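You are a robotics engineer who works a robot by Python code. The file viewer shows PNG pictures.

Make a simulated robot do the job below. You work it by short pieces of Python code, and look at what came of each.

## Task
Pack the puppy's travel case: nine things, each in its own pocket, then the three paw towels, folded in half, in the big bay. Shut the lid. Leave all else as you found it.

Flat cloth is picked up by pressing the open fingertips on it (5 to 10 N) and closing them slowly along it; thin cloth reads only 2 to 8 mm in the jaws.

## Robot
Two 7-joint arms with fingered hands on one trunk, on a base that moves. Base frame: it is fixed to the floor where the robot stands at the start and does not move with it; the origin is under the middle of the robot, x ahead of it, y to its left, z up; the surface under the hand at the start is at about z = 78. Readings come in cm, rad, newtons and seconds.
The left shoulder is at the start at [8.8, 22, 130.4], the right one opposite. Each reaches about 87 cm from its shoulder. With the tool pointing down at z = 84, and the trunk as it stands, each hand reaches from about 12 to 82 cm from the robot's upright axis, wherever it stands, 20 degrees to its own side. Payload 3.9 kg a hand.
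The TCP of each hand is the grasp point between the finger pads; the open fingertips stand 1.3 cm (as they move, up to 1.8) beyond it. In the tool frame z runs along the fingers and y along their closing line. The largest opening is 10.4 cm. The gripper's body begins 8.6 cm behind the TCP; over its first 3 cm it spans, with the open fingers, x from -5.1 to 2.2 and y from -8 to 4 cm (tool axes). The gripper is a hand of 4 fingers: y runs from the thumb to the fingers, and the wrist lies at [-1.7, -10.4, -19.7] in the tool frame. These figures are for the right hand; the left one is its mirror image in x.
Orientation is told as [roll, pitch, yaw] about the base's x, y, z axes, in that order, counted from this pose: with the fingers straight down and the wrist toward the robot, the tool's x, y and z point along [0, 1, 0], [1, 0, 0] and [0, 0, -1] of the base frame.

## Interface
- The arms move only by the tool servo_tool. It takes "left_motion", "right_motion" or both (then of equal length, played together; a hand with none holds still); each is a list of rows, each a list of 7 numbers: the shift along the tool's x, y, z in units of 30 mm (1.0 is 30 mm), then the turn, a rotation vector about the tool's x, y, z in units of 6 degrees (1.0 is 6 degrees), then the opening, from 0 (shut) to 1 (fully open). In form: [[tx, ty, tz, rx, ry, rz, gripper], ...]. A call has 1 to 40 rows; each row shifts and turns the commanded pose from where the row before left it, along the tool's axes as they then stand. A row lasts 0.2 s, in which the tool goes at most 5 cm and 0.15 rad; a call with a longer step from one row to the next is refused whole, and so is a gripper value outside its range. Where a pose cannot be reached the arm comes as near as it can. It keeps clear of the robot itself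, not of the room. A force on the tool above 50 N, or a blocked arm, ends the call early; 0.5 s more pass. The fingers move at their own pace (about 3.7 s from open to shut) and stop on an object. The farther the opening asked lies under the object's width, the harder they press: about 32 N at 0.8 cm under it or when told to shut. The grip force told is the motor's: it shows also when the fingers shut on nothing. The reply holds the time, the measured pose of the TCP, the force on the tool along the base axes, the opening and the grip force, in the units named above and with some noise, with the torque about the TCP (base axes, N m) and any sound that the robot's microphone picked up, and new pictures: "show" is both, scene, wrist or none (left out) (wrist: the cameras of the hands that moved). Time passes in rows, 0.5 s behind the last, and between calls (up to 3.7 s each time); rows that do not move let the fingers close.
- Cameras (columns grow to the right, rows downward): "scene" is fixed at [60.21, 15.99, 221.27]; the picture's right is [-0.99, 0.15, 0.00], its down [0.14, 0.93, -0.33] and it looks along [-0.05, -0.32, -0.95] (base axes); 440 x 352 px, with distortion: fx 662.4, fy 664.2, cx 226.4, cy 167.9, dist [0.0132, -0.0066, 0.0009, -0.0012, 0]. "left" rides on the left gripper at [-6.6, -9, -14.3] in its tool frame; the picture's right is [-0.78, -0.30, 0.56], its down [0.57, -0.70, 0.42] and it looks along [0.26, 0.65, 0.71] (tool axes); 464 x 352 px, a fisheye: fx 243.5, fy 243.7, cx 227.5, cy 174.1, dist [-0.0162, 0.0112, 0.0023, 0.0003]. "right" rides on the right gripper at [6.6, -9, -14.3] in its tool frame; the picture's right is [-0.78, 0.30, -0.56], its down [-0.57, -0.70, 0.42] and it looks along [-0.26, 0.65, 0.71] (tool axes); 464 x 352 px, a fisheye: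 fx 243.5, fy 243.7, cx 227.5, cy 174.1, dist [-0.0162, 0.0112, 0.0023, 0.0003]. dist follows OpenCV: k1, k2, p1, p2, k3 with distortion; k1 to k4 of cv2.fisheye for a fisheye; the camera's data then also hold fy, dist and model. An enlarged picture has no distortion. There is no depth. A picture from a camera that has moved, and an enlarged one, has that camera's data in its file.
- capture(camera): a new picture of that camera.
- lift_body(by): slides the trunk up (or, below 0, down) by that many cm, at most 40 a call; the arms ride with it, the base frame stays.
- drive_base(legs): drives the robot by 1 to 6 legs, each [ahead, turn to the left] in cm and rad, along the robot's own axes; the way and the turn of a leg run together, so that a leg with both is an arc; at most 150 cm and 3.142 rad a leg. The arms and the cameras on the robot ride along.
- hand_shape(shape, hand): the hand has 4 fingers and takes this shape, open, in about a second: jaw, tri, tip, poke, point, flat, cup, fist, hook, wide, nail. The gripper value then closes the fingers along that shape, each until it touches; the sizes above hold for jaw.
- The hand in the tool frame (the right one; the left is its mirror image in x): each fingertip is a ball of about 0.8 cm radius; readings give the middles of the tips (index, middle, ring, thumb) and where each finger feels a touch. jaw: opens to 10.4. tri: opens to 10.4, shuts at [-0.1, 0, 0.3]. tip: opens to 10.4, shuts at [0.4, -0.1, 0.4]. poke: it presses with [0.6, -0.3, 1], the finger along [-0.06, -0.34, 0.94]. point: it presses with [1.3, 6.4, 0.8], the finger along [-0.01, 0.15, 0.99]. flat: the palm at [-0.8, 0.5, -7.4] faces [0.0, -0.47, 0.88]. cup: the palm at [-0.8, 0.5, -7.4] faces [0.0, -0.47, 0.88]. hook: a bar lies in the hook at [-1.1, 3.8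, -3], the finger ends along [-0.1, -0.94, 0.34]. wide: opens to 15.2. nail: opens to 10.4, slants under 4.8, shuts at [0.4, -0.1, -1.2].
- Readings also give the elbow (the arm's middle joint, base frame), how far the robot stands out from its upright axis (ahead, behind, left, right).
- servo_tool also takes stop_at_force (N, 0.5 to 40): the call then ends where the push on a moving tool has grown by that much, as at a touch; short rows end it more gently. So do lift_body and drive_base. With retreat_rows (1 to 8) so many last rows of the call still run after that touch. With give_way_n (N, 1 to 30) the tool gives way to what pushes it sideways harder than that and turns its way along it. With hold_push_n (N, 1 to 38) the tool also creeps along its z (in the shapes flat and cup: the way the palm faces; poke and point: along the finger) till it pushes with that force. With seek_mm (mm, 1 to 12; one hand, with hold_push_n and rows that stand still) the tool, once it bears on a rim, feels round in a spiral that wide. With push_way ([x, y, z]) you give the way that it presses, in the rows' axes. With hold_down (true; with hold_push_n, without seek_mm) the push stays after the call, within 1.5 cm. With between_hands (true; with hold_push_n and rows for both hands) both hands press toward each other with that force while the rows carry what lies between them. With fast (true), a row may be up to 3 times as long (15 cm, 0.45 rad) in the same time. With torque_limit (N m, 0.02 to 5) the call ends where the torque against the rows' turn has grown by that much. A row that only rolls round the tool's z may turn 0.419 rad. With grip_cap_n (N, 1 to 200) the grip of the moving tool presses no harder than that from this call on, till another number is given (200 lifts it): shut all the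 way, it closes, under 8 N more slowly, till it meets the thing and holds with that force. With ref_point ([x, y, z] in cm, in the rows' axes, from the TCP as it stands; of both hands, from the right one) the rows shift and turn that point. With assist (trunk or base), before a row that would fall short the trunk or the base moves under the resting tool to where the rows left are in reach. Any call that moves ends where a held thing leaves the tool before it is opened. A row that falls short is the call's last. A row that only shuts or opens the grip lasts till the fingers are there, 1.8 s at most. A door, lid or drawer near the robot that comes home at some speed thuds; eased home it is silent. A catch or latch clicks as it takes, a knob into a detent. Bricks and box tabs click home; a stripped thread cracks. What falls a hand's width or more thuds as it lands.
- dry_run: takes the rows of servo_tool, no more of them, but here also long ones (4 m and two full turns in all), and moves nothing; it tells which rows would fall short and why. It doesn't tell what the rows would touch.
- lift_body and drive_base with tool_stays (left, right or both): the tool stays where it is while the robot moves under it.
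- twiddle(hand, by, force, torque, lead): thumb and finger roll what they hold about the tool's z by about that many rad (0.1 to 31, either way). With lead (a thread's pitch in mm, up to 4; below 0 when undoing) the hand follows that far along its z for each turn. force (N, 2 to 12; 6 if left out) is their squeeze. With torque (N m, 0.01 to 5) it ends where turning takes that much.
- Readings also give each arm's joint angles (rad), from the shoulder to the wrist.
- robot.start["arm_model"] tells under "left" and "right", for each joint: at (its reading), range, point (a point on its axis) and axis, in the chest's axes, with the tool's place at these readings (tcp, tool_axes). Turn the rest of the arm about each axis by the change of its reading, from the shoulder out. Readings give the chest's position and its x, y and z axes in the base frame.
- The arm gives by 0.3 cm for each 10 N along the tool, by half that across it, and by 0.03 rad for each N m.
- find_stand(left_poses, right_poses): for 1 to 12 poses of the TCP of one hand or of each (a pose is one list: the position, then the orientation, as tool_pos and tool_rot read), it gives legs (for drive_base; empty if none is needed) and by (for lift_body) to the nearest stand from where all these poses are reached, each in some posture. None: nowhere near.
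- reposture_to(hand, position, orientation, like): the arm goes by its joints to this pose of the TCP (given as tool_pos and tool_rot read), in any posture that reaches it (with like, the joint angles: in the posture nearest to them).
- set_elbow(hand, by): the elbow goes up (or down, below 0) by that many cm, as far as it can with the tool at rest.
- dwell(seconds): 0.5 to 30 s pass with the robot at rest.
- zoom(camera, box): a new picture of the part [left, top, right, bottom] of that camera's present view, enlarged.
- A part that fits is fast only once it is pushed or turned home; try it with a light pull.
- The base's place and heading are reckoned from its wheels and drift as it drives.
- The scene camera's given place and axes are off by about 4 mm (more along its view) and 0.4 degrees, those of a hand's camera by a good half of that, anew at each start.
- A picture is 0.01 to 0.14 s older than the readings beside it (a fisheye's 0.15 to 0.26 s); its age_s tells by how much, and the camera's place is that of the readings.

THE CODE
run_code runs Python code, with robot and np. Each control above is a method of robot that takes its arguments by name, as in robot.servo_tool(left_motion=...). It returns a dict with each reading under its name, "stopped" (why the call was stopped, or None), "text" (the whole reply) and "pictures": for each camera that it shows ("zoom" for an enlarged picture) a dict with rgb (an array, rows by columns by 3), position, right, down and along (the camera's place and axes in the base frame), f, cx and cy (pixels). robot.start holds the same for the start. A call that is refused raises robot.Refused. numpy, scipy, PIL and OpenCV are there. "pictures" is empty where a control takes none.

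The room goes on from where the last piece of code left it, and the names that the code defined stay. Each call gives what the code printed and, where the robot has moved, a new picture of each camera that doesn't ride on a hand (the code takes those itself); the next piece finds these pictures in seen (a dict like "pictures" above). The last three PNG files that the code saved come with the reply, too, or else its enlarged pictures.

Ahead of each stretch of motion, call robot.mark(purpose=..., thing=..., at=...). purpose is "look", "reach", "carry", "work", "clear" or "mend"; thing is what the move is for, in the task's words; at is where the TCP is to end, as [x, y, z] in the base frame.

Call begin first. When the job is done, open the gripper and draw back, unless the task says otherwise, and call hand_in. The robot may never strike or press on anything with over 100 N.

Request:
begin()

```text
The code runs in /workdir/runs/start0.
clock: 0.0
left_tool_pos: [52.38, 15.58, 125.54]
left_tool_rot: [0.002, 0.005, -0.002]
left_wrist_force: [0.0, 0.0, 0.0]
left_ft_torque: [0.0, 0.0, 0.0]
left_gripper_width: 10.38
left_grasp_force: 0.1
left_shape: jaw
left_fingertips: [[-1.3, 5.81, 0.35], [1.13, 5.97, 0.35], [3.51, 6.05, 0.01], [-0.08, -5.97, 0.14]]
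left_joint angles: [1.068, 1.225, -0.597, 2.293, 1.19, -1.679, 1.169]
left_elbow: [26.4, 45.1, 130.41]
right_tool_pos: [49.87, -34.55, 119.56]
right_tool_rot: [-0.002, -0.007, -0.007]
right_wrist_force: [0.0, 0.0, 0.0]
right_ft_torque: [0.0, 0.0, 0.0]
right_gripper_width: 10.38
right_grasp_force: 0.1
right_shape: jaw
right_fingertips: [[1.15, 5.94, 0.3], [-1.03, 5.92, 0.37], [-3.49, 5.8, -0.05], [-0.07, -6.04, 0.09]]
right_joint angles: [0.389, 0.618, 0.253, 2.278, 0.67, -2.011, 0.328]
right_elbow: [20.8, -38.7, 109.4]
trunk travel left (down, up): [-74.7, 19.3]
robot x, y, heading: [0.03, -0.01, -0.001]
stands out: [60.0, 24.0, 52.0, 46.0]
chest position: [-0.01, 0.01, 129.41]
chest axes: [[1.0, 0.0, -0.0001], [0.0, 1.0, 0.0], [0.0001, 0.0, 1.0]]
at 0 s; pictures: scene
```

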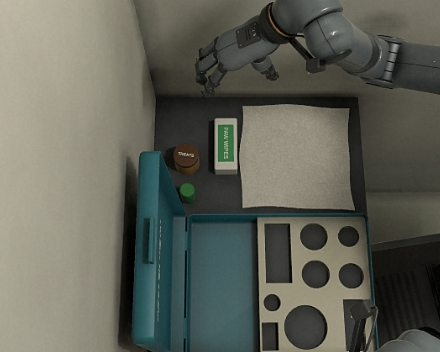

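```python
import numpy as np, cv2
from PIL import Image
print(robot.start.keys())
for k,v in robot.start.items():
    if k not in('pictures','text'): print(k,v)
def save(p,name,s=1):
    im=Image.fromarray(p['rgb'])
    if s!=1: im=im.resize((int(im.width*s),int(im.height*s)),Image.LANCZOS)
    im.save(name)
for c in ['scene','left','right']:
    r=robot.capture(camera=c)
    p=r['pictures'][c]
    print({k:v for k,v in p.items() if k!='rgb'})
    save(p,c+'.png',2.5)
```

```text
dict_keys(['stopped', 'text', 'clock', 'left_tool_pos', 'left_tool_rot', 'left_wrist_force', 'left_ft_torque', 'left_gripper_width', 'left_grasp_force', 'left_shape', 'left_fingertips', 'left_joint angles', 'left_elbow', 'right_tool_pos', 'right_tool_rot', 'right_wrist_force', 'right_ft_torque', 'right_gripper_width', 'right_grasp_force', 'right_shape', 'right_fingertips', 'right_joint angles', 'right_elbow', 'trunk travel left (down, up)', 'robot x, y, heading', 'stands out', 'chest position', 'chest axes', 'pictures', 'arm_model'])
stopped None
clock 0.0
left_tool_pos [52.38, 15.58, 125.54]
left_tool_rot [0.002, 0.005, -0.002]
left_wrist_force [0.0, 0.0, 0.0]
left_ft_torque [0.0, 0.0, 0.0]
left_gripper_width 10.38
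left_grasp_force 0.1
left_shape jaw
left_fingertips [[-1.3, 5.81, 0.35], [1.13, 5.97, 0.35], [3.51, 6.05, 0.01], [-0.08, -5.97, 0.14]]
left_joint angles [1.068, 1.225, -0.597, 2.293, 1.19, -1.679, 1.169]
left_elbow [26.4, 45.1, 130.41]
right_tool_pos [49.87, -34.55, 119.56]
right_tool_rot [-0.002, -0.007, -0.007]
right_wrist_force [0.0, 0.0, 0.0]
right_ft_torque [0.0, 0.0, 0.0]
right_gripper_width 10.38
right_grasp_force 0.1
right_shape jaw
right_fingertips [[1.15, 5.94, 0.3], [-1.03, 5.92, 0.37], [-3.49, 5.8, -0.05], [-0.07, -6.04, 0.09]]
right_joint angles [0.389, 0.618, 0.253, 2.278, 0.67, -2.011, 0.328]
right_elbow [20.8, -38.7, 109.4]
trunk travel left (down, up) [-74.7, 19.3]
robot x, y, heading [0.03, -0.01, -0.001]
stands out [60.0, 24.0, 52.0, 46.0]
chest position [-0.01, 0.01, 129.41]
chest axes [[1.0, 0.0, -0.0001], [0.0, 1.0, 0.0], [0.0001, 0.0, 1.0]]
arm_model {'left': {'at': [1.06814, 1.2254, -0.59655, 2.29354, 1.19031, -1.67883, 1.16902], 'range': [[-1.15192, 2.96706], [-0.40143, 2.56563], [-2.56563, 2.56563], [0.03491, 2.51327], [-2.86234, 2.86234], [-2.00713, 2.00713], [-3.00197, 3.00197]], 'point': [[6.99, 15.35, 0.0], [8.79, 21.99, 1.02], [13.36, 29.35, 0.67], [26.39, 45.13, 1.0], [31.81, 36.1, 5.12], [42.03, 17.25, 15.85], [45.32, 17.25, 11.44]], 'axis': [[0.0, -0.9553, -0.2955], [0.4816, -0.259, 0.8372], [-0.5271, -0.8488, 0.0407], [0.3086, -0.2359, -0.9215], [-0.2451, 0.9163, -0.3166], [-0.7387, -0.388, -0.5511], [-0.5978, -0.0005, 0.8017]], 'slides': [False, False, False, False, False, False, False], 'tcp': [52.37, 15.59, -3.86], 'tool_axes': [[0.0024, 1.0, 0.0024], [1.0, -0.0024, -0.0051], [-0.005, 0.0024, -1.0]]}, 'right': {'at': [0.38956, 0.6182, 0.25255, 2.27853, 0.6709, -2.01114, 0.32865], 'range': [[-1.15192, 2.96706], [-0.40143, 2.56563], [-2.56563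, 2.56563], [0.03491, 2.51327], [-2.86234, 2.86234], [-2.00713, 2.00713], [-3.00197, 3.00197]], 'point': [[6.99, -15.35, 0.0], [7.77, -22.26, 0.15], [10.9, -27.1, -6.33], [20.78, -38.7, -19.99], [27.9, -36.99, -11.37], [39.25, -36.11, 9.74], [42.59, -36.14, 5.37]], 'axis': [[0.0, -0.9553, 0.2955], [-0.9251, -0.1122, -0.3628], [0.3607, -0.5585, -0.7469], [-0.3462, -0.8238, 0.4489], [0.4236, 0.2897, 0.8583], [0.2493, -0.9482, 0.197], [0.6073, -0.0054, -0.7945]], 'slides': [False, False, False, False, False, False, False], 'tcp': [49.84, -34.53, -9.85], 'tool_axes': [[0.0075, 1.0, -0.001], [0.9999, -0.0075, 0.0069], [0.0069, -0.0011, -1.0]]}}
{'position': array([ 60.21,  15.99, 221.27]), 'right': array([-0.9884,  0.152 ,  0.    ]), 'down': array([ 0.1437,  0.9347, -0.325 ]), 'along': array([-0.0494, -0.3212, -0.9457]), 'f': 662.4, 'cx': 226.4, 'cy': 167.9, 'fy': 664.2, 'dist': array([ 0.0132, -0.0066,  0.0009, -0.0012,  0.    ]), 'model': 'radial', 'age_s': 0.093}
{'position': array([ 43.33,   8.94, 139.93]), 'right': array([-0.2988, -0.7746, -0.5575]), 'down': array([-0.703 ,  0.5737, -0.4202]), 'along': array([ 0.6453,  0.2664, -0.716 ]), 'f': 243.5, 'cx': 227.5, 'cy': 174.1, 'fy': 243.7, 'dist': array([-0.0162,  0.0112,  0.0023,  0.0003]), 'model': 'fisheye', 'age_s': 0.231}
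{'position': array([ 40.85, -27.81, 133.78]), 'right': array([ 0.2877, -0.7767,  0.5603]), 'down': array([-0.7013, -0.5693, -0.4291]), 'along': array([ 0.6522, -0.2694, -0.7085]), 'f': 243.5, 'cx': 227.5, 'cy': 174.1, 'fy': 243.7, 'dist': array([-0.0162,  0.0112,  0.0023,  0.0003]), 'model': 'fisheye', 'age_s': 0.196}
at 0 s; pictures: scene.png, left.png, right.png
```

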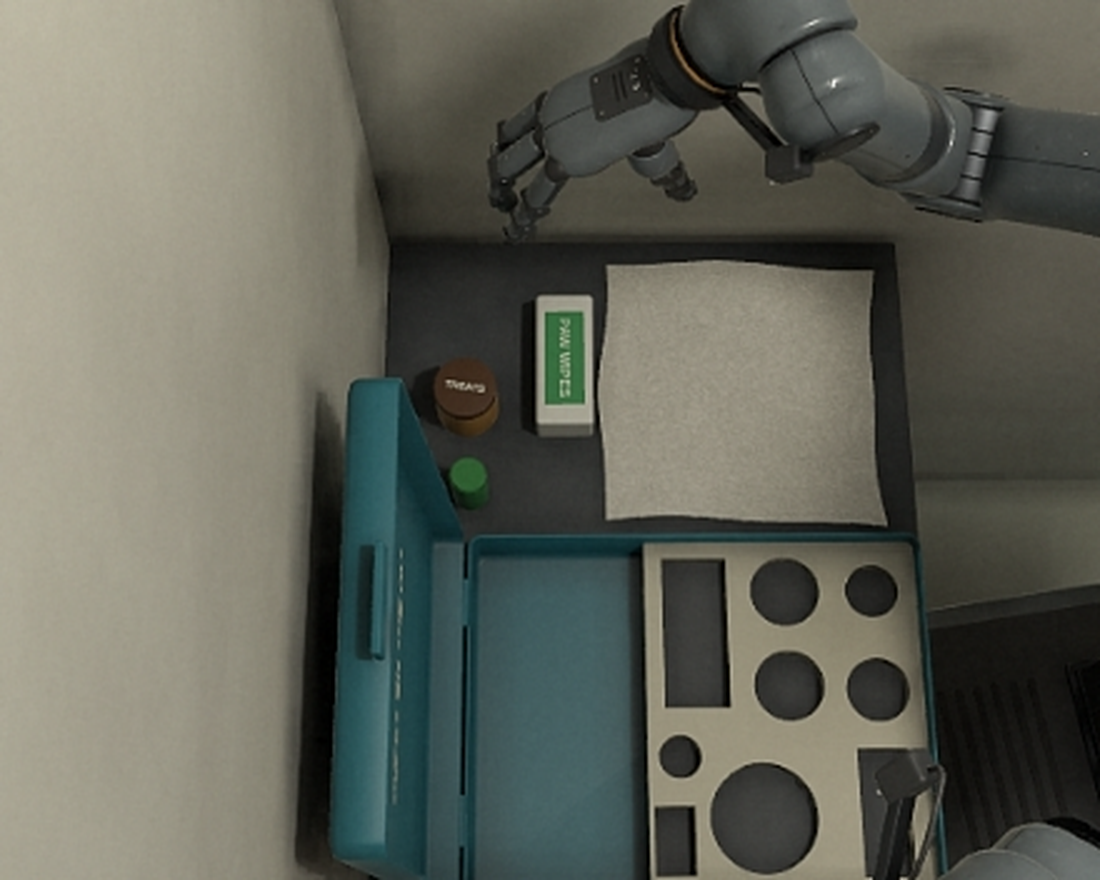

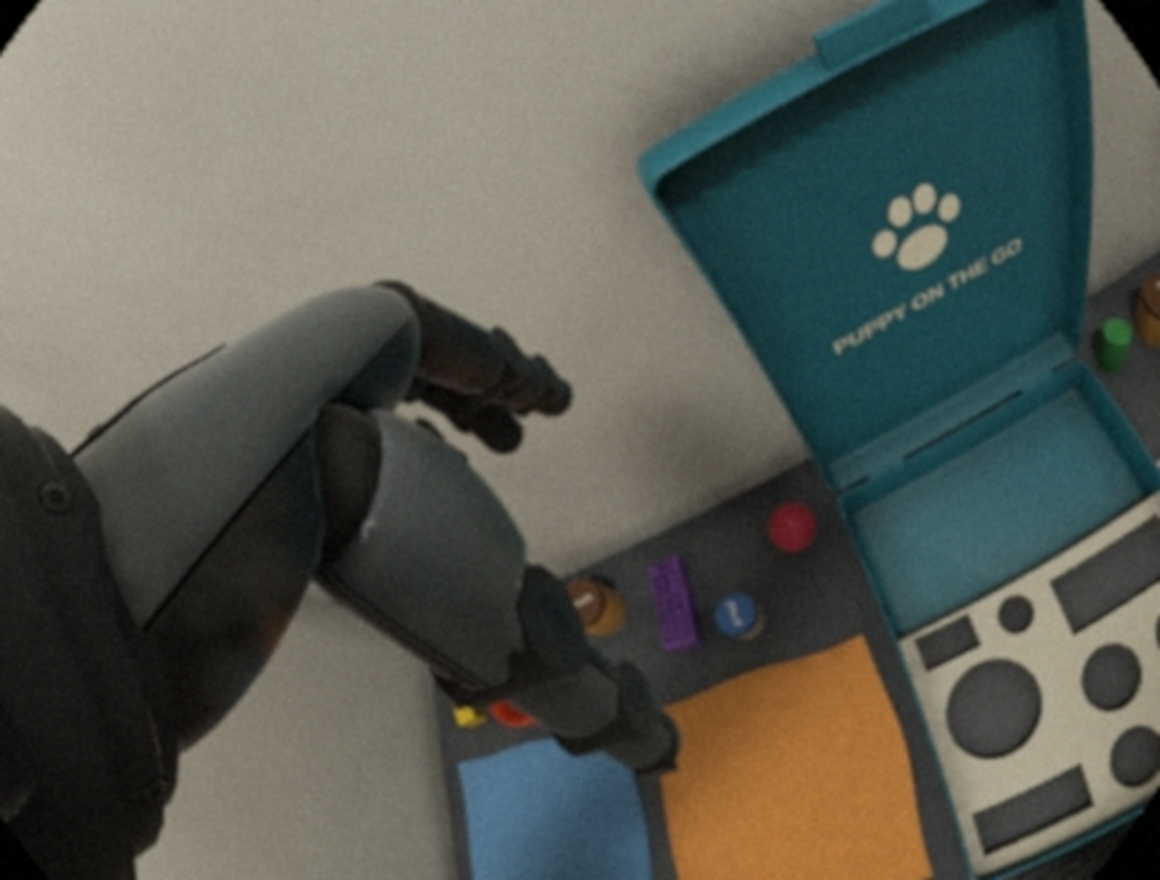

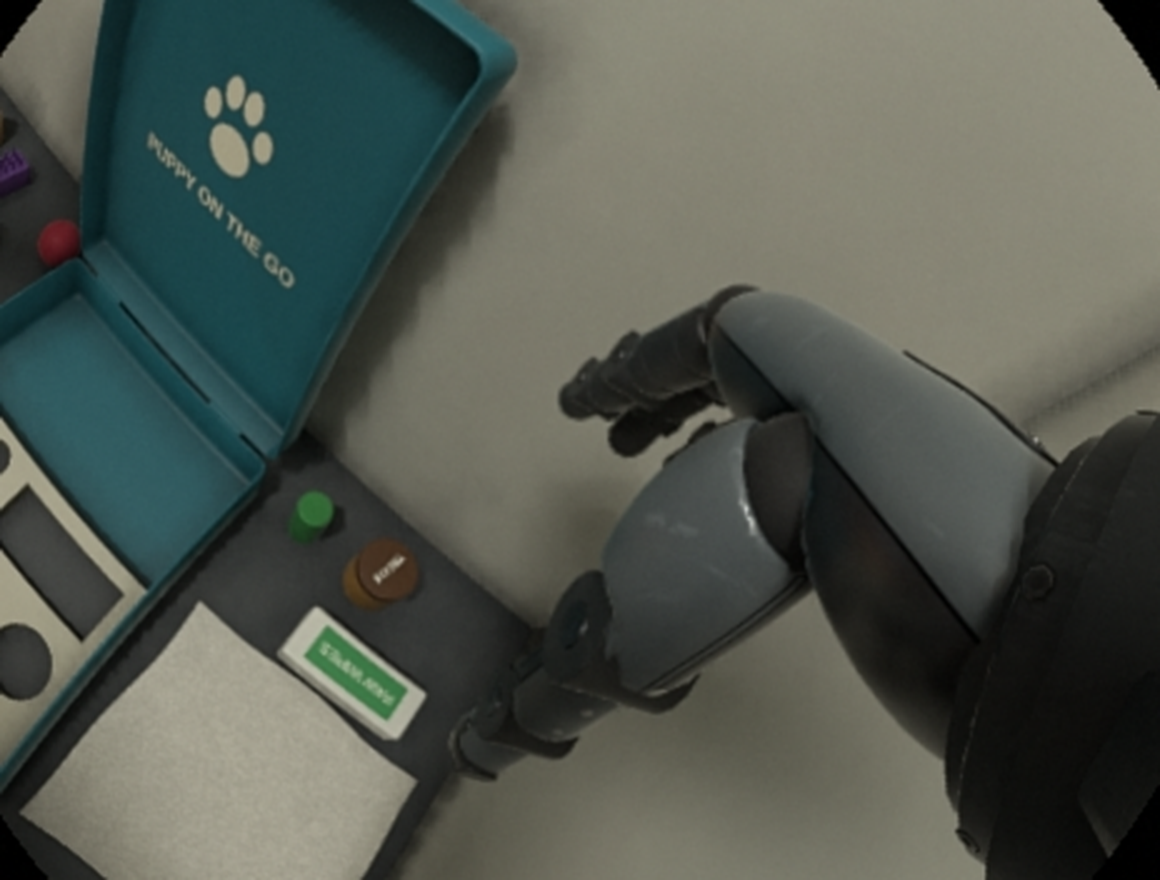

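```python
from scipy.spatial.transform import Rotation as Rot
def proj(p,P):
    P=np.atleast_2d(np.array(P,float)); d=P-np.array(p['position'])
    X=d@p['right'];Y=d@p['down'];Z=d@p['along']
    fx=p['f'];fy=p.get('fy',fx);m=p.get('model');k=p.get('dist')
    if m=='fisheye':
        r=np.hypot(X,Y);th=np.arctan2(r,Z)
        td=th*(1+k[0]*th**2+k[1]*th**4+k[2]*th**6+k[3]*th**8)
        s=td/np.maximum(r,1e-9);x=X*s;y=Y*s
    else:
        x=X/Z;y=Y/Z
        if k is not None and m is not None:
            r2=x*x+y*y;c=1+k[0]*r2+k[1]*r2**2+k[4]*r2**3
            x,y=x*c+2*k[2]*x*y+k[3]*(r2+2*x*x),y*c+k[2]*(r2+2*y*y)+2*k[3]*x*y
    return np.stack([fx*x+p['cx'],fy*y+p['cy']],1)
def ray(p,u,v):
    fx=p['f'];fy=p.get('fy',fx);m=p.get('model');k=p.get('dist')
    x=(u-p['cx'])/fx;y=(v-p['cy'])/fy
    if m=='fisheye':
        td=np.hypot(x,y);th=td
        for i in range(20):
            th=td/(1+k[0]*th**2+k[1]*th**4+k[2]*th**6+k[3]*th**8)
        s=np.sin(th)/max(td,1e-9);c=np.array([x*s,y*s,np.cos(th)])
    else:
        x0,y0=x,y
        if k is not None and m is not None:
            for i in range(10):
                r2=x*x+y*y;c=1+k[0]*r2+k[1]*r2**2+k[4]*r2**3
                x=(x0-2*k[2]*x*y-k[3]*(r2+2*x*x))/c;y=(y0-k[2]*(r2+2*y*y)-2*k[3]*x*y)/c
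        c=np.array([x,y,1.])
    d=c[0]*np.array(p['right'])+c[1]*np.array(p['down'])+c[2]*np.array(p['along'])
    return d/np.linalg.norm(d)
def atz(p,u,v,z):
    d=ray(p,u,v);o=np.array(p['position']);return o+d*(z-o[2])/d[2]
def tri(obs):
    A=np.zeros((3,3));b=np.zeros(3)
    for p,u,v in obs:
        d=ray(p,u,v);M=np.eye(3)-np.outer(d,d);A+=M;b+=M@np.array(p['position'])
    X=np.linalg.solve(A,b)
    res=[np.linalg.norm(np.cross(X-np.array(p['position']),ray(p,u,v))) for p,u,v in obs]
    return np.round(X,2),np.round(res,2)
def ortho(p,z,x0,x1,y0,y1,s=20,name=None,grid=5,gain=1.3):
    # x up, y left
    H=int((x1-x0)*s);W=int((y1-y0)*s)
    vv,uu=np.mgrid[0:H,0:W]
    P=np.stack([x1-(vv+.5)/s,y1-(uu+.5)/s,np.full(uu.shape,z)],-1).reshape(-1,3)
    q=proj(p,P).reshape(H,W,2).astype(np.float32)
    im=cv2.remap(p['rgb'],q[...,0],q[...,1],cv2.INTER_CUBIC)
    im=np.clip(im.astype(float)*gain,0,255).astype(np.uint8)
    if grid:
        ov=im.copy()
        for x in np.arange(np.ceil(x0/grid)*grid,x1,grid):
            v=int((x1-x)*s);cv2.line(ov,(0,v),(W,v),(255,255,0),1);cv2.putText(im,'%g'%x,(2,v-2),0,.45,(255,255,0),1);cv2.putText(ov,'%g'%x,(2,v-2),0,.45,(255,255,0),1)
        for y in np.arange(np.ceil(y0/grid)*grid,y1,grid):
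            u=int((y1-y)*s);cv2.line(ov,(u,0),(u,H),(255,255,0),1);cv2.putText(im,'%g'%y,(u+2,12),0,.45,(255,255,0),1);cv2.putText(ov,'%g'%y,(u+2,12),0,.45,(255,255,0),1)
        im=cv2.addWeighted(im,.7,ov,.3,0)
    if name: Image.fromarray(im).save(name)
    return im
def cap(c,n=1):
    ps=[robot.capture(camera=c)['pictures'][c] for i in range(n)]
    p=dict(ps[-1]);p['rgb']=np.mean([q['rgb'] for q in ps],0).round().astype(np.uint8);return p
S0=cap('scene',4);L0=cap('left',4);R0=cap('right',4)
ortho(S0,78,20,85,-65,20,13,'a.png');ortho(L0,78,10,90,-40,90,9,'b.png');ortho(R0,78,20,90,-70,50,9,'c.png')
print(robot.dwell.__doc__)
```

```text
None
at 0 s; pictures: a.png, b.png, c.png
```

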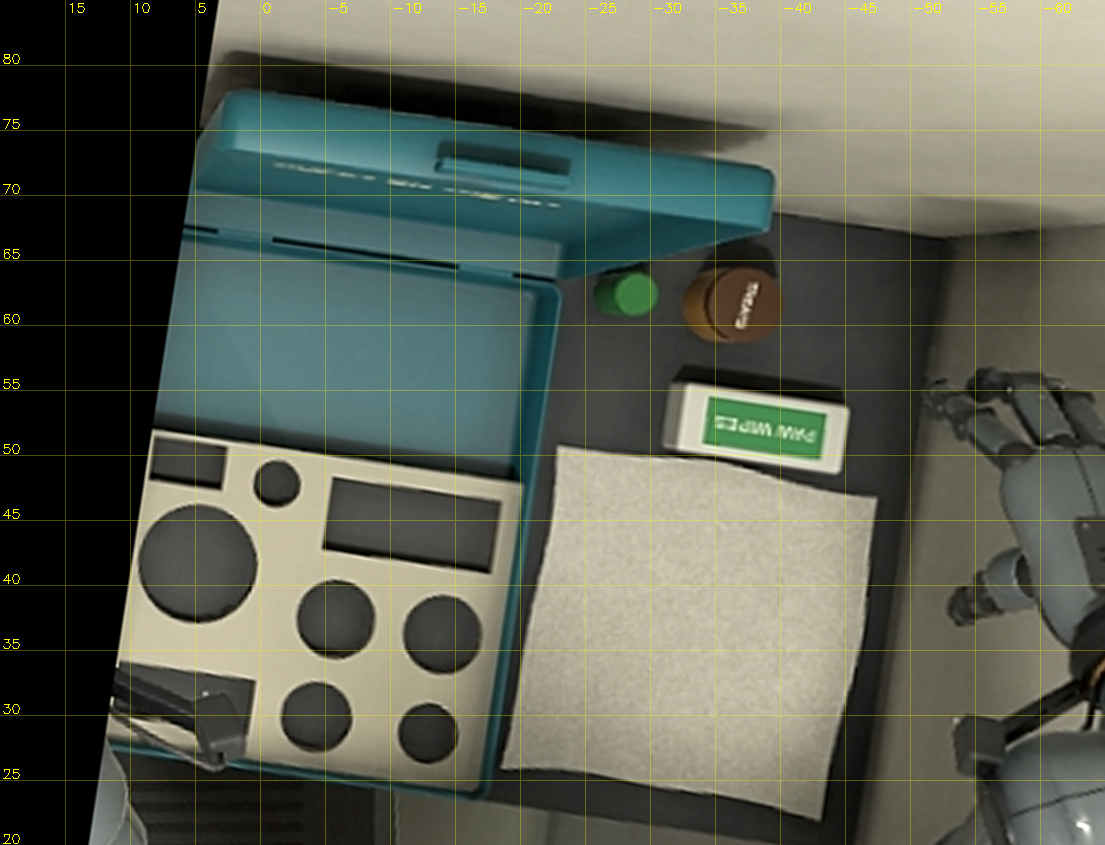

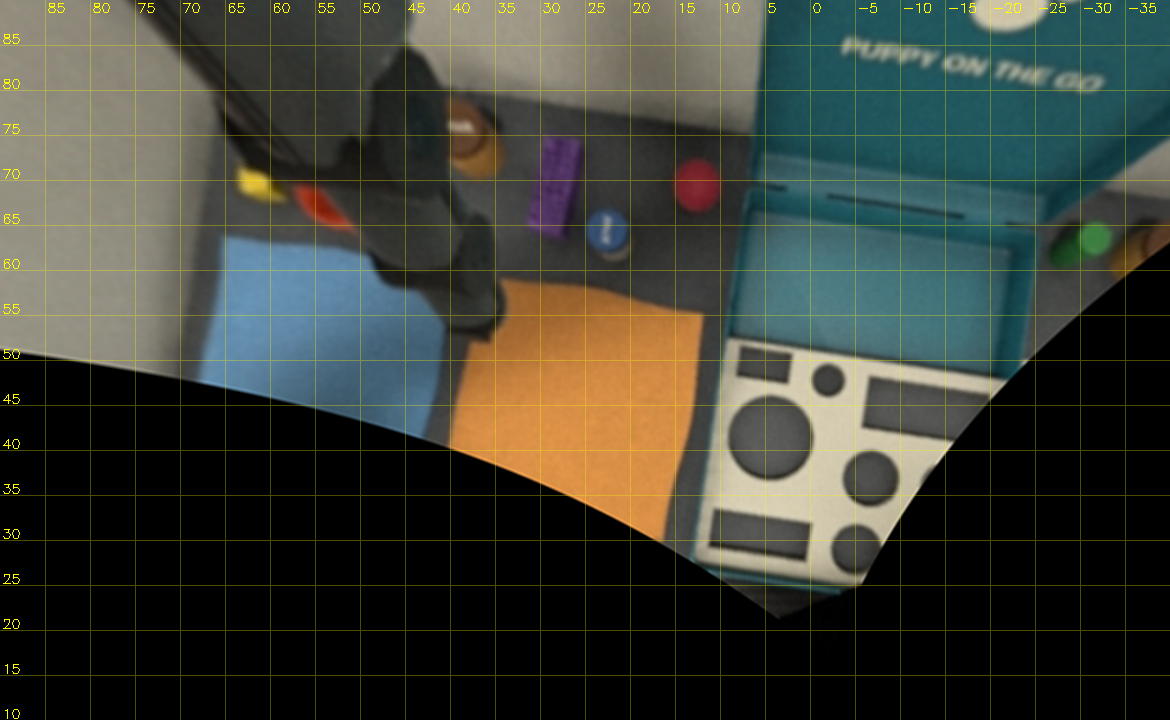

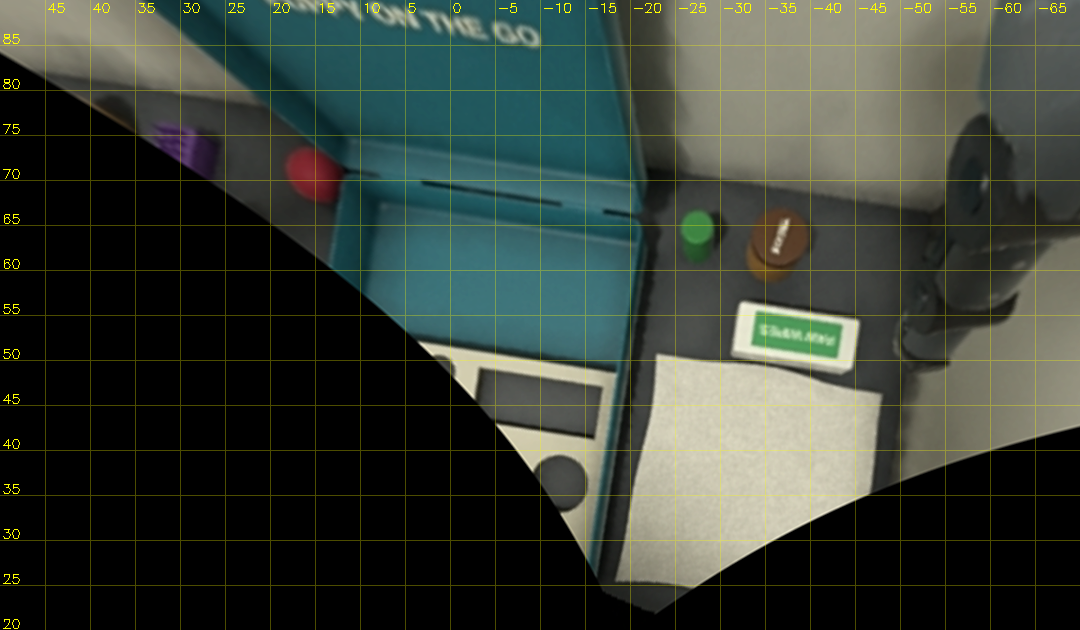

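```python
def zm(c,box,name=None,n=1):
    ps=[robot.zoom(camera=c,box=box)['pictures']['zoom'] for i in range(n)]
    p=dict(ps[-1]);p['rgb']=np.mean([q['rgb'] for q in ps],0).round().astype(np.uint8)
    if name: save(p,name,max(1,900/p['rgb'].shape[1]))
    return p
Z1=zm('left',[170,180,340,310],'a.png');print({k:(v if k!='rgb' else v.shape) for k,v in Z1.items()})
Z2=zm('scene',[150,100,270,220],'b.png')
Z3=zm('scene',[240,205,387,352],'c.png')
```

```text
{'position': array([ 43.33,   8.94, 139.93]), 'right': array([-0.2988, -0.7746, -0.5575]), 'down': array([-0.703 ,  0.5737, -0.4202]), 'along': array([ 0.6453,  0.2664, -0.716 ]), 'f': 552.7, 'cx': 149.7, 'cy': 35.5, 'age_s': 0.231, 'rgb': (464, 464, 3)}
at 0 s; pictures: a.png, b.png, c.png
```

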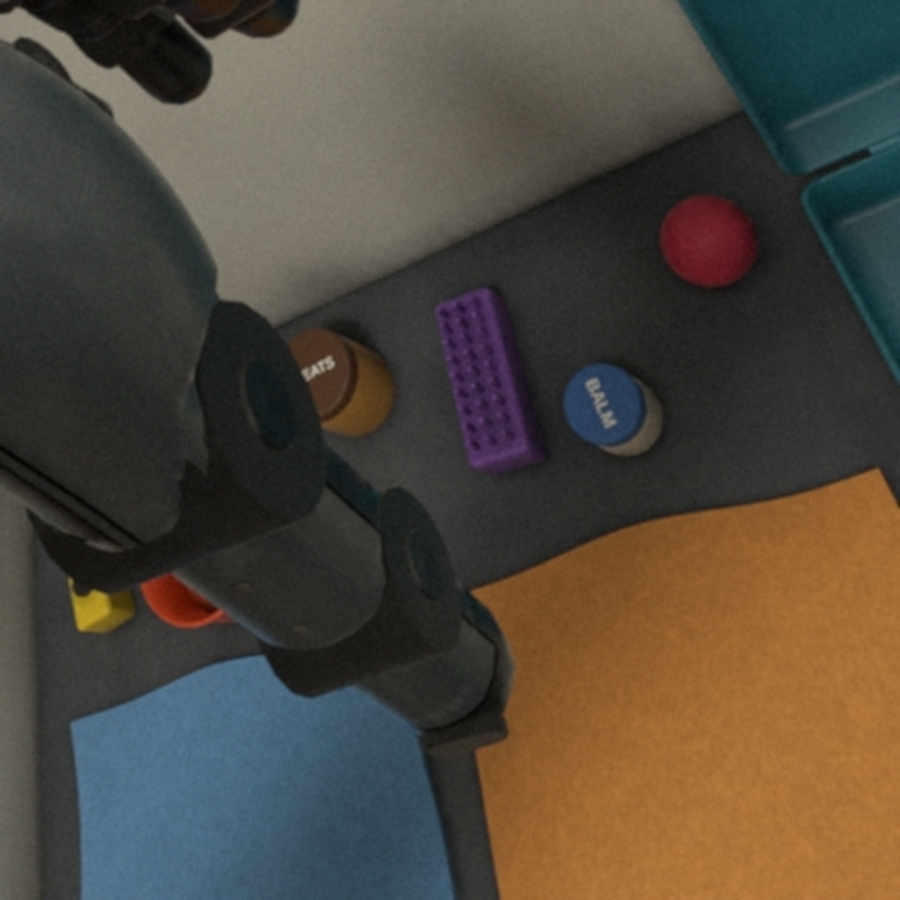

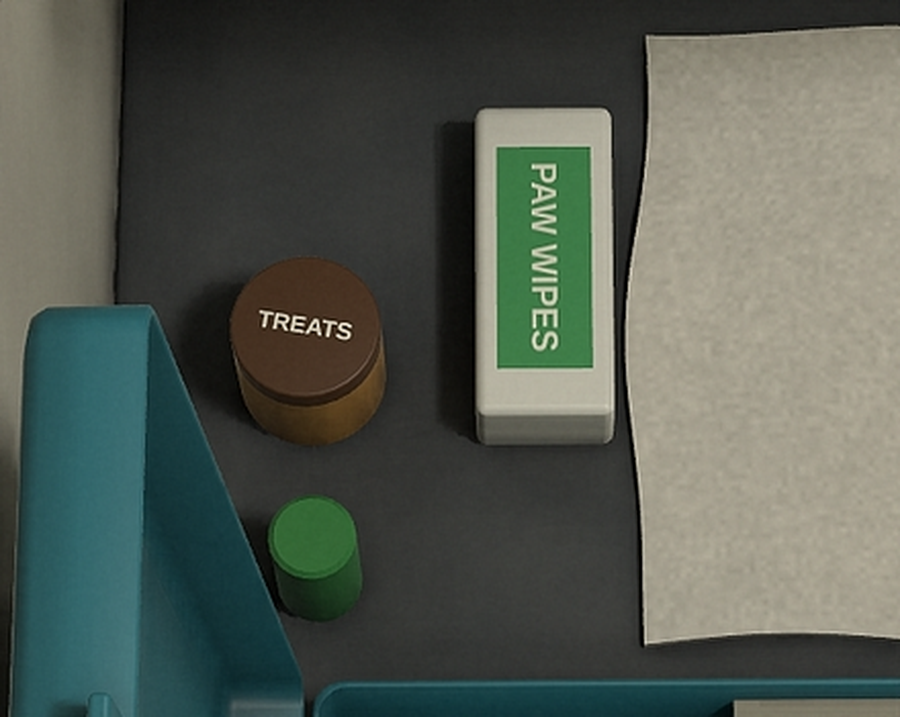

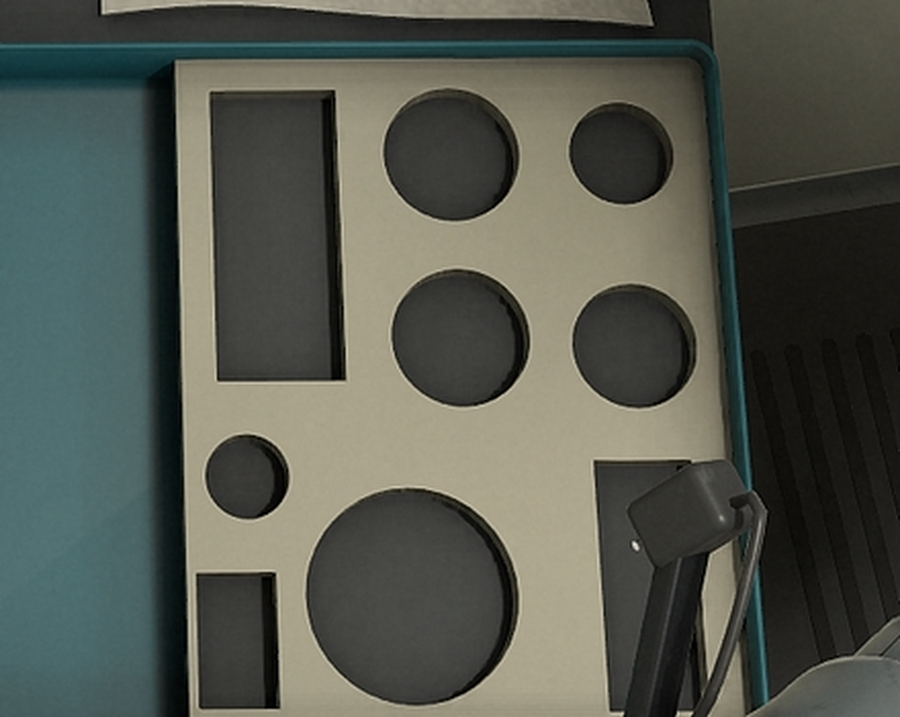

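```python
def tiles(c,boxes): return [zm(c,b) for b in boxes]
def orthoM(ps,z,x0,x1,y0,y1,s=20,name=None,grid=5,gain=1.3):
    H=int((x1-x0)*s);W=int((y1-y0)*s)
    vv,uu=np.mgrid[0:H,0:W]
    P=np.stack([x1-(vv+.5)/s,y1-(uu+.5)/s,np.full(uu.shape,z)],-1).reshape(-1,3)
    im=np.zeros((H,W,3),np.uint8)
    for p in ps:
        q=proj(p,P).reshape(H,W,2).astype(np.float32);h,w=p['rgb'].shape[:2]
        ok=(q[...,0]>1)&(q[...,0]<w-2)&(q[...,1]>1)&(q[...,1]<h-2)&(((P-p['position'])@p['along']).reshape(H,W)>0)
        t=cv2.remap(p['rgb'],q[...,0],q[...,1],cv2.INTER_CUBIC);im[ok]=t[ok]
    im=np.clip(im.astype(float)*gain,0,255).astype(np.uint8)
    if grid:
        ov=im.copy()
        for x in np.arange(np.ceil(x0/grid)*grid,x1,grid):
            v=int(round((x1-x)*s));cv2.line(ov,(0,v),(W,v),(255,255,0),1)
            for o in(im,ov):cv2.putText(o,'%g'%x,(2,v-2),0,.45,(255,255,0),1)
        for y in np.arange(np.ceil(y0/grid)*grid,y1,grid):
            u=int(round((y1-y)*s));cv2.line(ov,(u,0),(u,H),(255,255,0),1)
            for o in(im,ov):cv2.putText(o,'%g'%y,(u+2,12),0,.45,(255,255,0),1)
        im=cv2.addWeighted(im,.7,ov,.3,0)
    if name: Image.fromarray(im).save(name)
    return im
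def boxat(p,P,half):
    u,v=proj(p,P)[0];h,w=p['rgb'].shape[:2]
    u=min(max(u,half),w-half);v=min(max(v,half),h-half)
    return [int(u-half),int(v-half),int(u+half),int(v+half)]
ST=[S0]+tiles('scene',[[x,y,x+100,y+100] for x in (120,205,290) for y in (80,166,252)])
LT=[L0]+tiles('left',[[x,y,x+100,y+100] for x in (160,230,300,364) for y in (110,180,252)])
RT=[R0]+tiles('right',[[x,y,x+100,y+100] for x in (0,70,140) for y in (40,110,180,252)])
orthoM(ST,81,20,72,-25,15,22,'a.png');orthoM(LT,81,20,72,-25,15,22,'b.png');orthoM(RT,81,20,72,-25,15,22,'c.png')
```

```text
at 0 s; pictures: a.png, b.png, c.png
```

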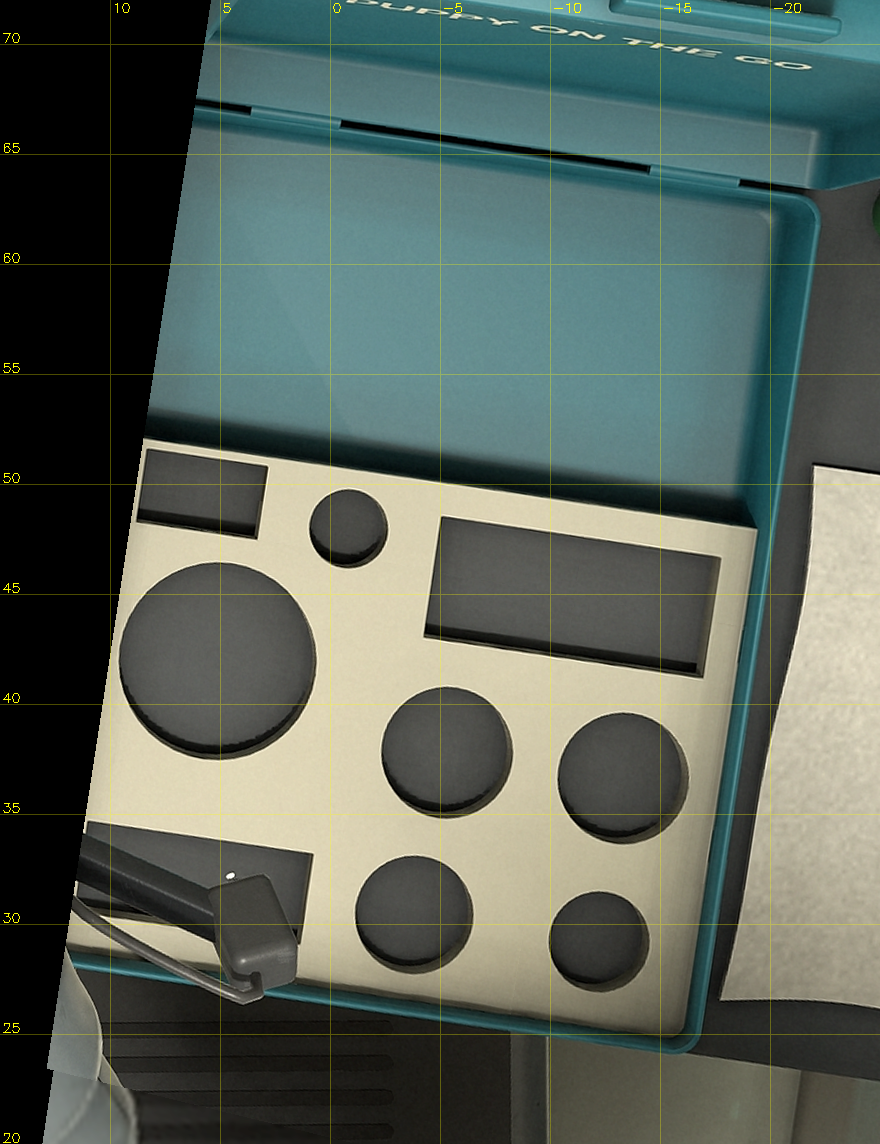

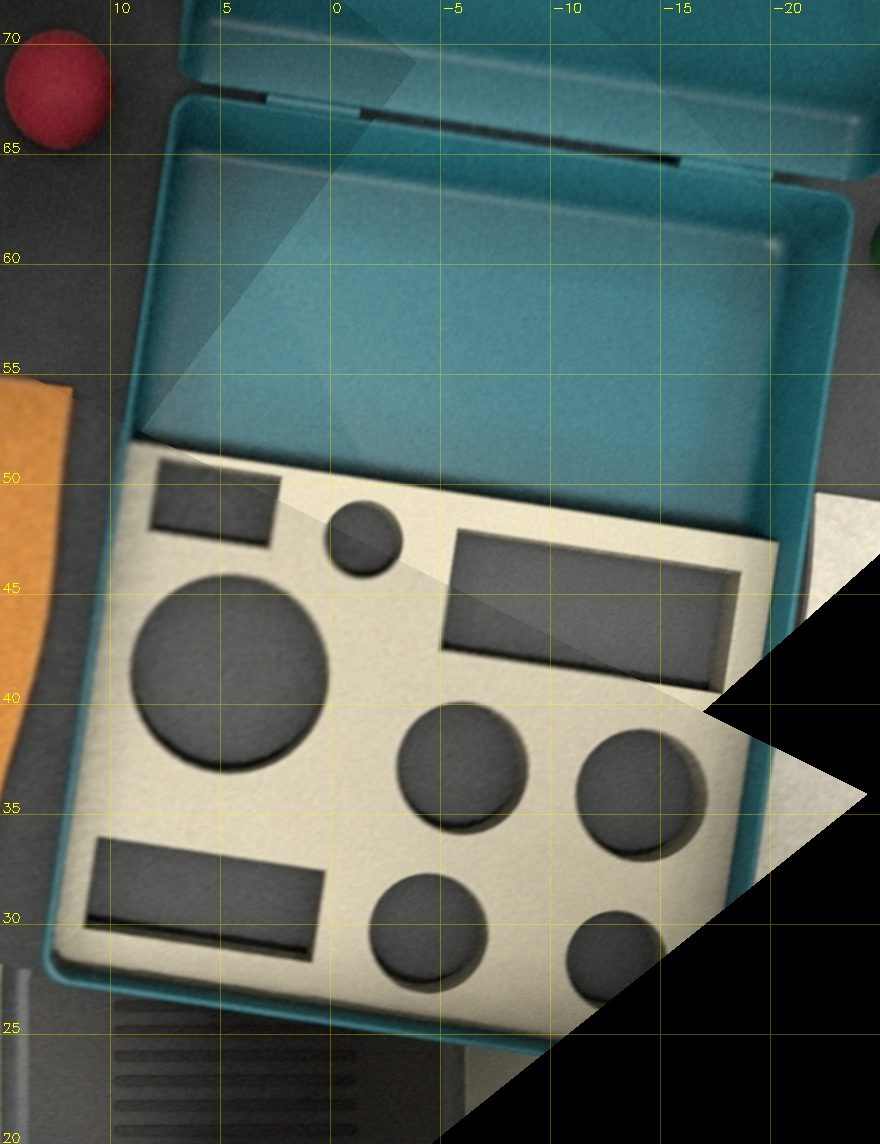

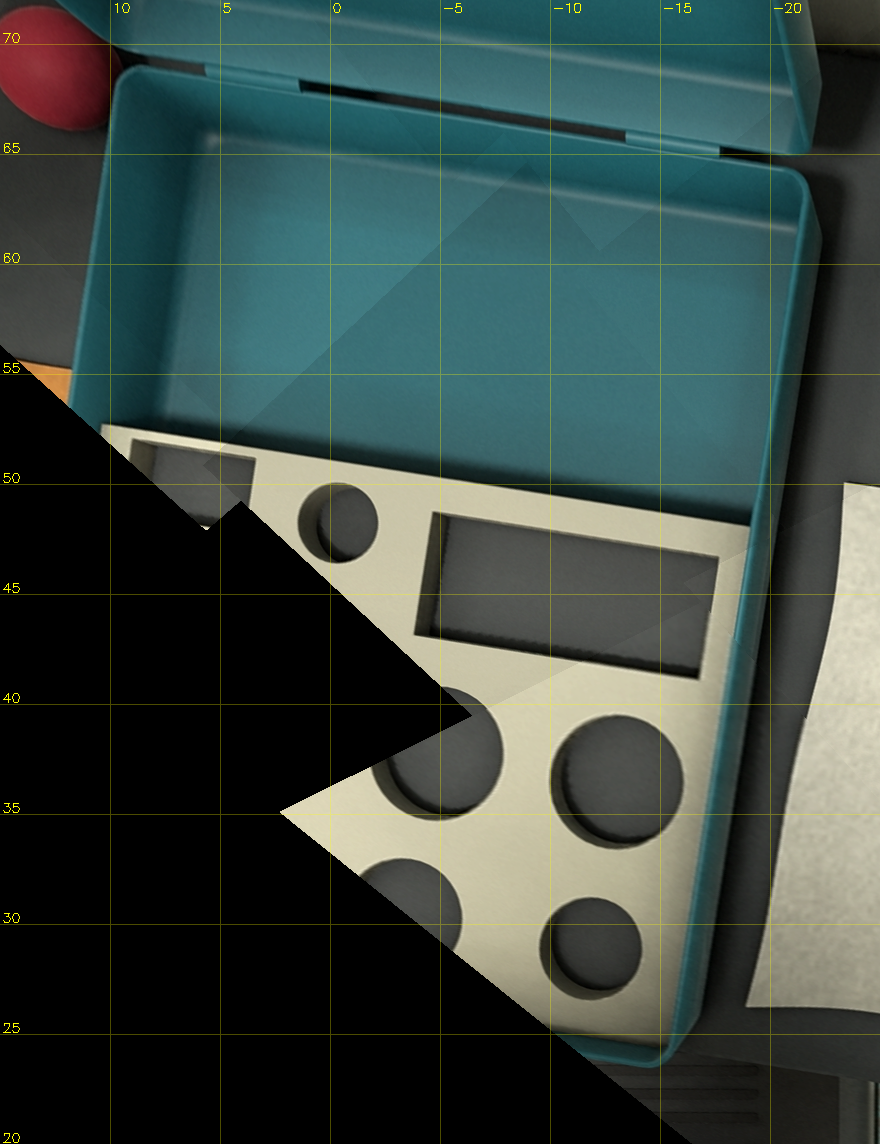

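```python
def triP(obs):
    A=np.zeros((3,3));b=np.zeros(3);ds=[]
    for p,P in obs:
        o=np.array(p['position']);d=np.array(P)-o;d/=np.linalg.norm(d);M=np.eye(3)-np.outer(d,d);A+=M;b+=M@o;ds.append((o,d))
    X=np.linalg.solve(A,b)
    return np.round(X,2),np.round([np.linalg.norm(np.cross(X-o,d)) for o,d in ds],2)
def op(u,v,z=81,x1=72,y1=15,s=22): return np.array([x1-v/s,y1-u/s,z])
F={'wipes FL':((441,517),(457,529),(433,512)),'wipes FR':((721,557),(742,571),(719,557)),'wipes NR':((704,677),(723,693),(699,680)),'wipes NL':((424,637),(440,650),(414,635)),
'foam FR':((757,528),(779,543),None),'click FR':((268,466),(282,477),(256,458)),'hingeR':((739,183),(773,176),(720,151)),'hingeL':((251,111),(267,99),(205,71)),'hinge2':((341,124),(360,113),(300,86)),
'towel FL':((813,464),(816,492),(844,483)),'floor FL':(None,(192,153),(210,136)),'towel NL':((721,1000),None,(746,1006))}
for k,v in F.items():
    print(k,triP([(p,op(*q)) for p,q in zip((S0,L0,R0),v) if q]), triP([(p,op(*q)) for p,q in zip((L0,R0),v[1:]) if q]) if v[1] and v[2] else '')
orthoM(ST,78,40,80,-55,-15,22,'a.png');orthoM(RT,78,40,80,-55,-15,22,'b.png');orthoM(LT,78,40,85,5,75,16,'c.png')
```

```text
wipes FL (array([48.34, -5.19, 82.13]), array([0.4 , 0.56, 0.22])) (array([48.15, -5.4 , 82.67]), array([0.33, 0.33]))
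wipes FR (array([ 46.44, -17.85,  82.16]), array([0.49, 0.54, 0.12])) (array([ 46.23, -17.98,  82.67]), array([0.26, 0.26]))
wipes NR (array([ 41.01, -16.99,  82.29]), array([0.48, 0.51, 0.09])) (array([ 40.83, -17.11,  82.7 ]), array([0.25, 0.25]))
wipes NL (array([42.92, -4.39, 82.28]), array([0.41, 0.53, 0.16])) (array([42.77, -4.6 , 82.78]), array([0.29, 0.29]))
foam FR (array([ 47.66, -19.36,  82.42]), array([0.54, 0.54])) 
click FR (array([50.67,  2.63, 82.15]), array([0.37, 0.58, 0.28])) (array([50.47,  2.34, 82.75]), array([0.36, 0.36]))
hingeR (array([ 63.38, -18.26,  84.14]), array([0.48, 0.59, 0.29])) (array([ 63.05, -18.41,  84.72]), array([0.34, 0.34]))
hingeL (array([66.67,  3.53, 84.22]), array([0.37, 0.58, 0.35])) (array([66.31,  3.19, 84.86]), array([0.37, 0.37]))
hinge2 (array([66.08, -0.48, 84.19]), array([0.38, 0.57, 0.33])) (array([65.72, -0.77, 84.82]), array([0.36, 0.36]))
towel FL (array([ 50.37, -23.07,  78.42]), array([0.54, 0.58, 0.14])) (array([ 50.11, -23.17,  79.04]), array([0.27, 0.27]))
floor FL (array([65.91,  6.15, 79.84]), array([0.42, 0.42])) (array([65.91,  6.15, 79.84]), array([0.42, 0.42]))
towel NL (array([ 25.71, -18.45,  78.31]), array([0.18, 0.18]))
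at 0 s; pictures: a.png, b.png, c.png
```

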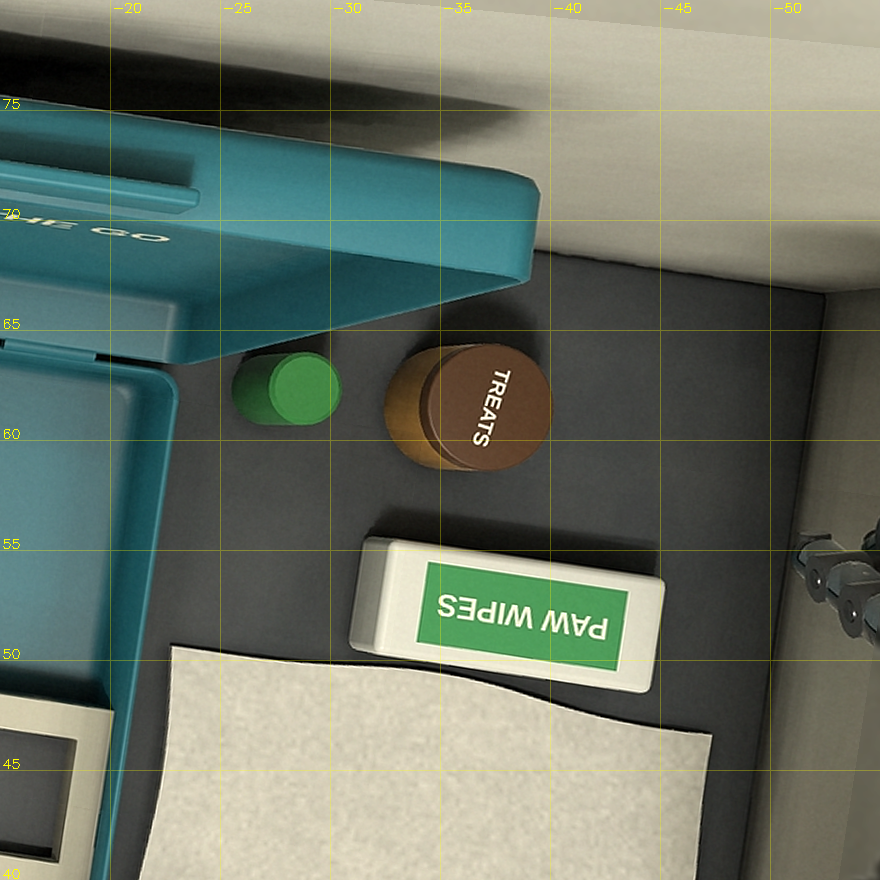

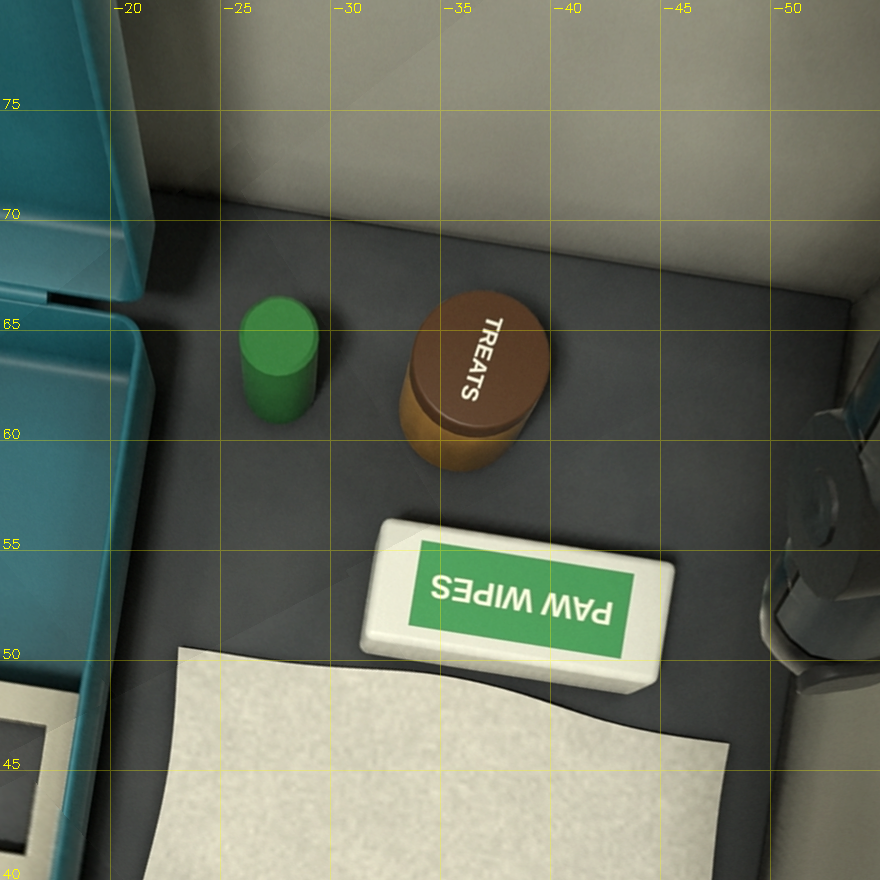

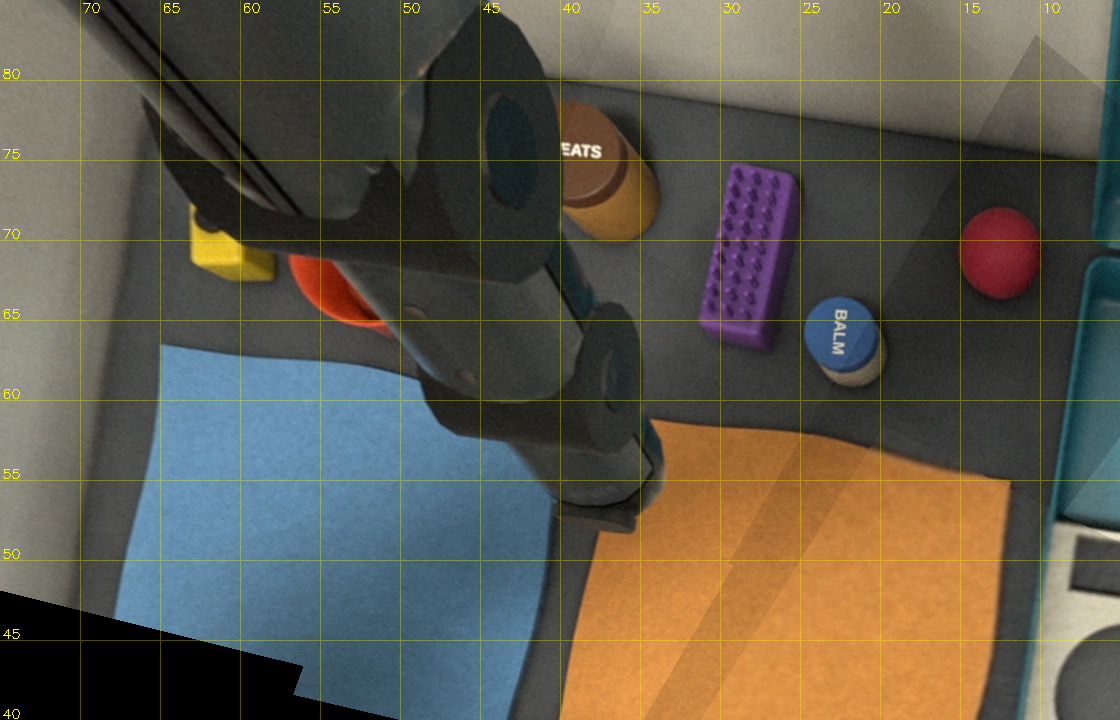

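```python
print(atz(S0,366,192,0),atz(S0,439,191,0))
save(S0,'a.png',2.5)
a=np.clip(L0['rgb'].astype(float)*1.5,0,255).astype(np.uint8)
g=cv2.cvtColor(L0['rgb'],cv2.COLOR_RGB2GRAY);g2=cv2.cvtColor(R0['rgb'],cv2.COLOR_RGB2GRAY)
f=lambda g,a,b:np.clip((g.astype(float)-a)/(b-a)*255,0,255).astype(np.uint8)
Image.fromarray(f(g,90,190)).resize((1160,880)).save('b.png');Image.fromarray(f(g2,50,160)).resize((1160,880)).save('c.png')
```

```text
[  1.853441   -43.00701446   0.        ] [-23.39567644 -39.50851247   0.        ]
at 0 s; pictures: a.png, b.png, c.png
```

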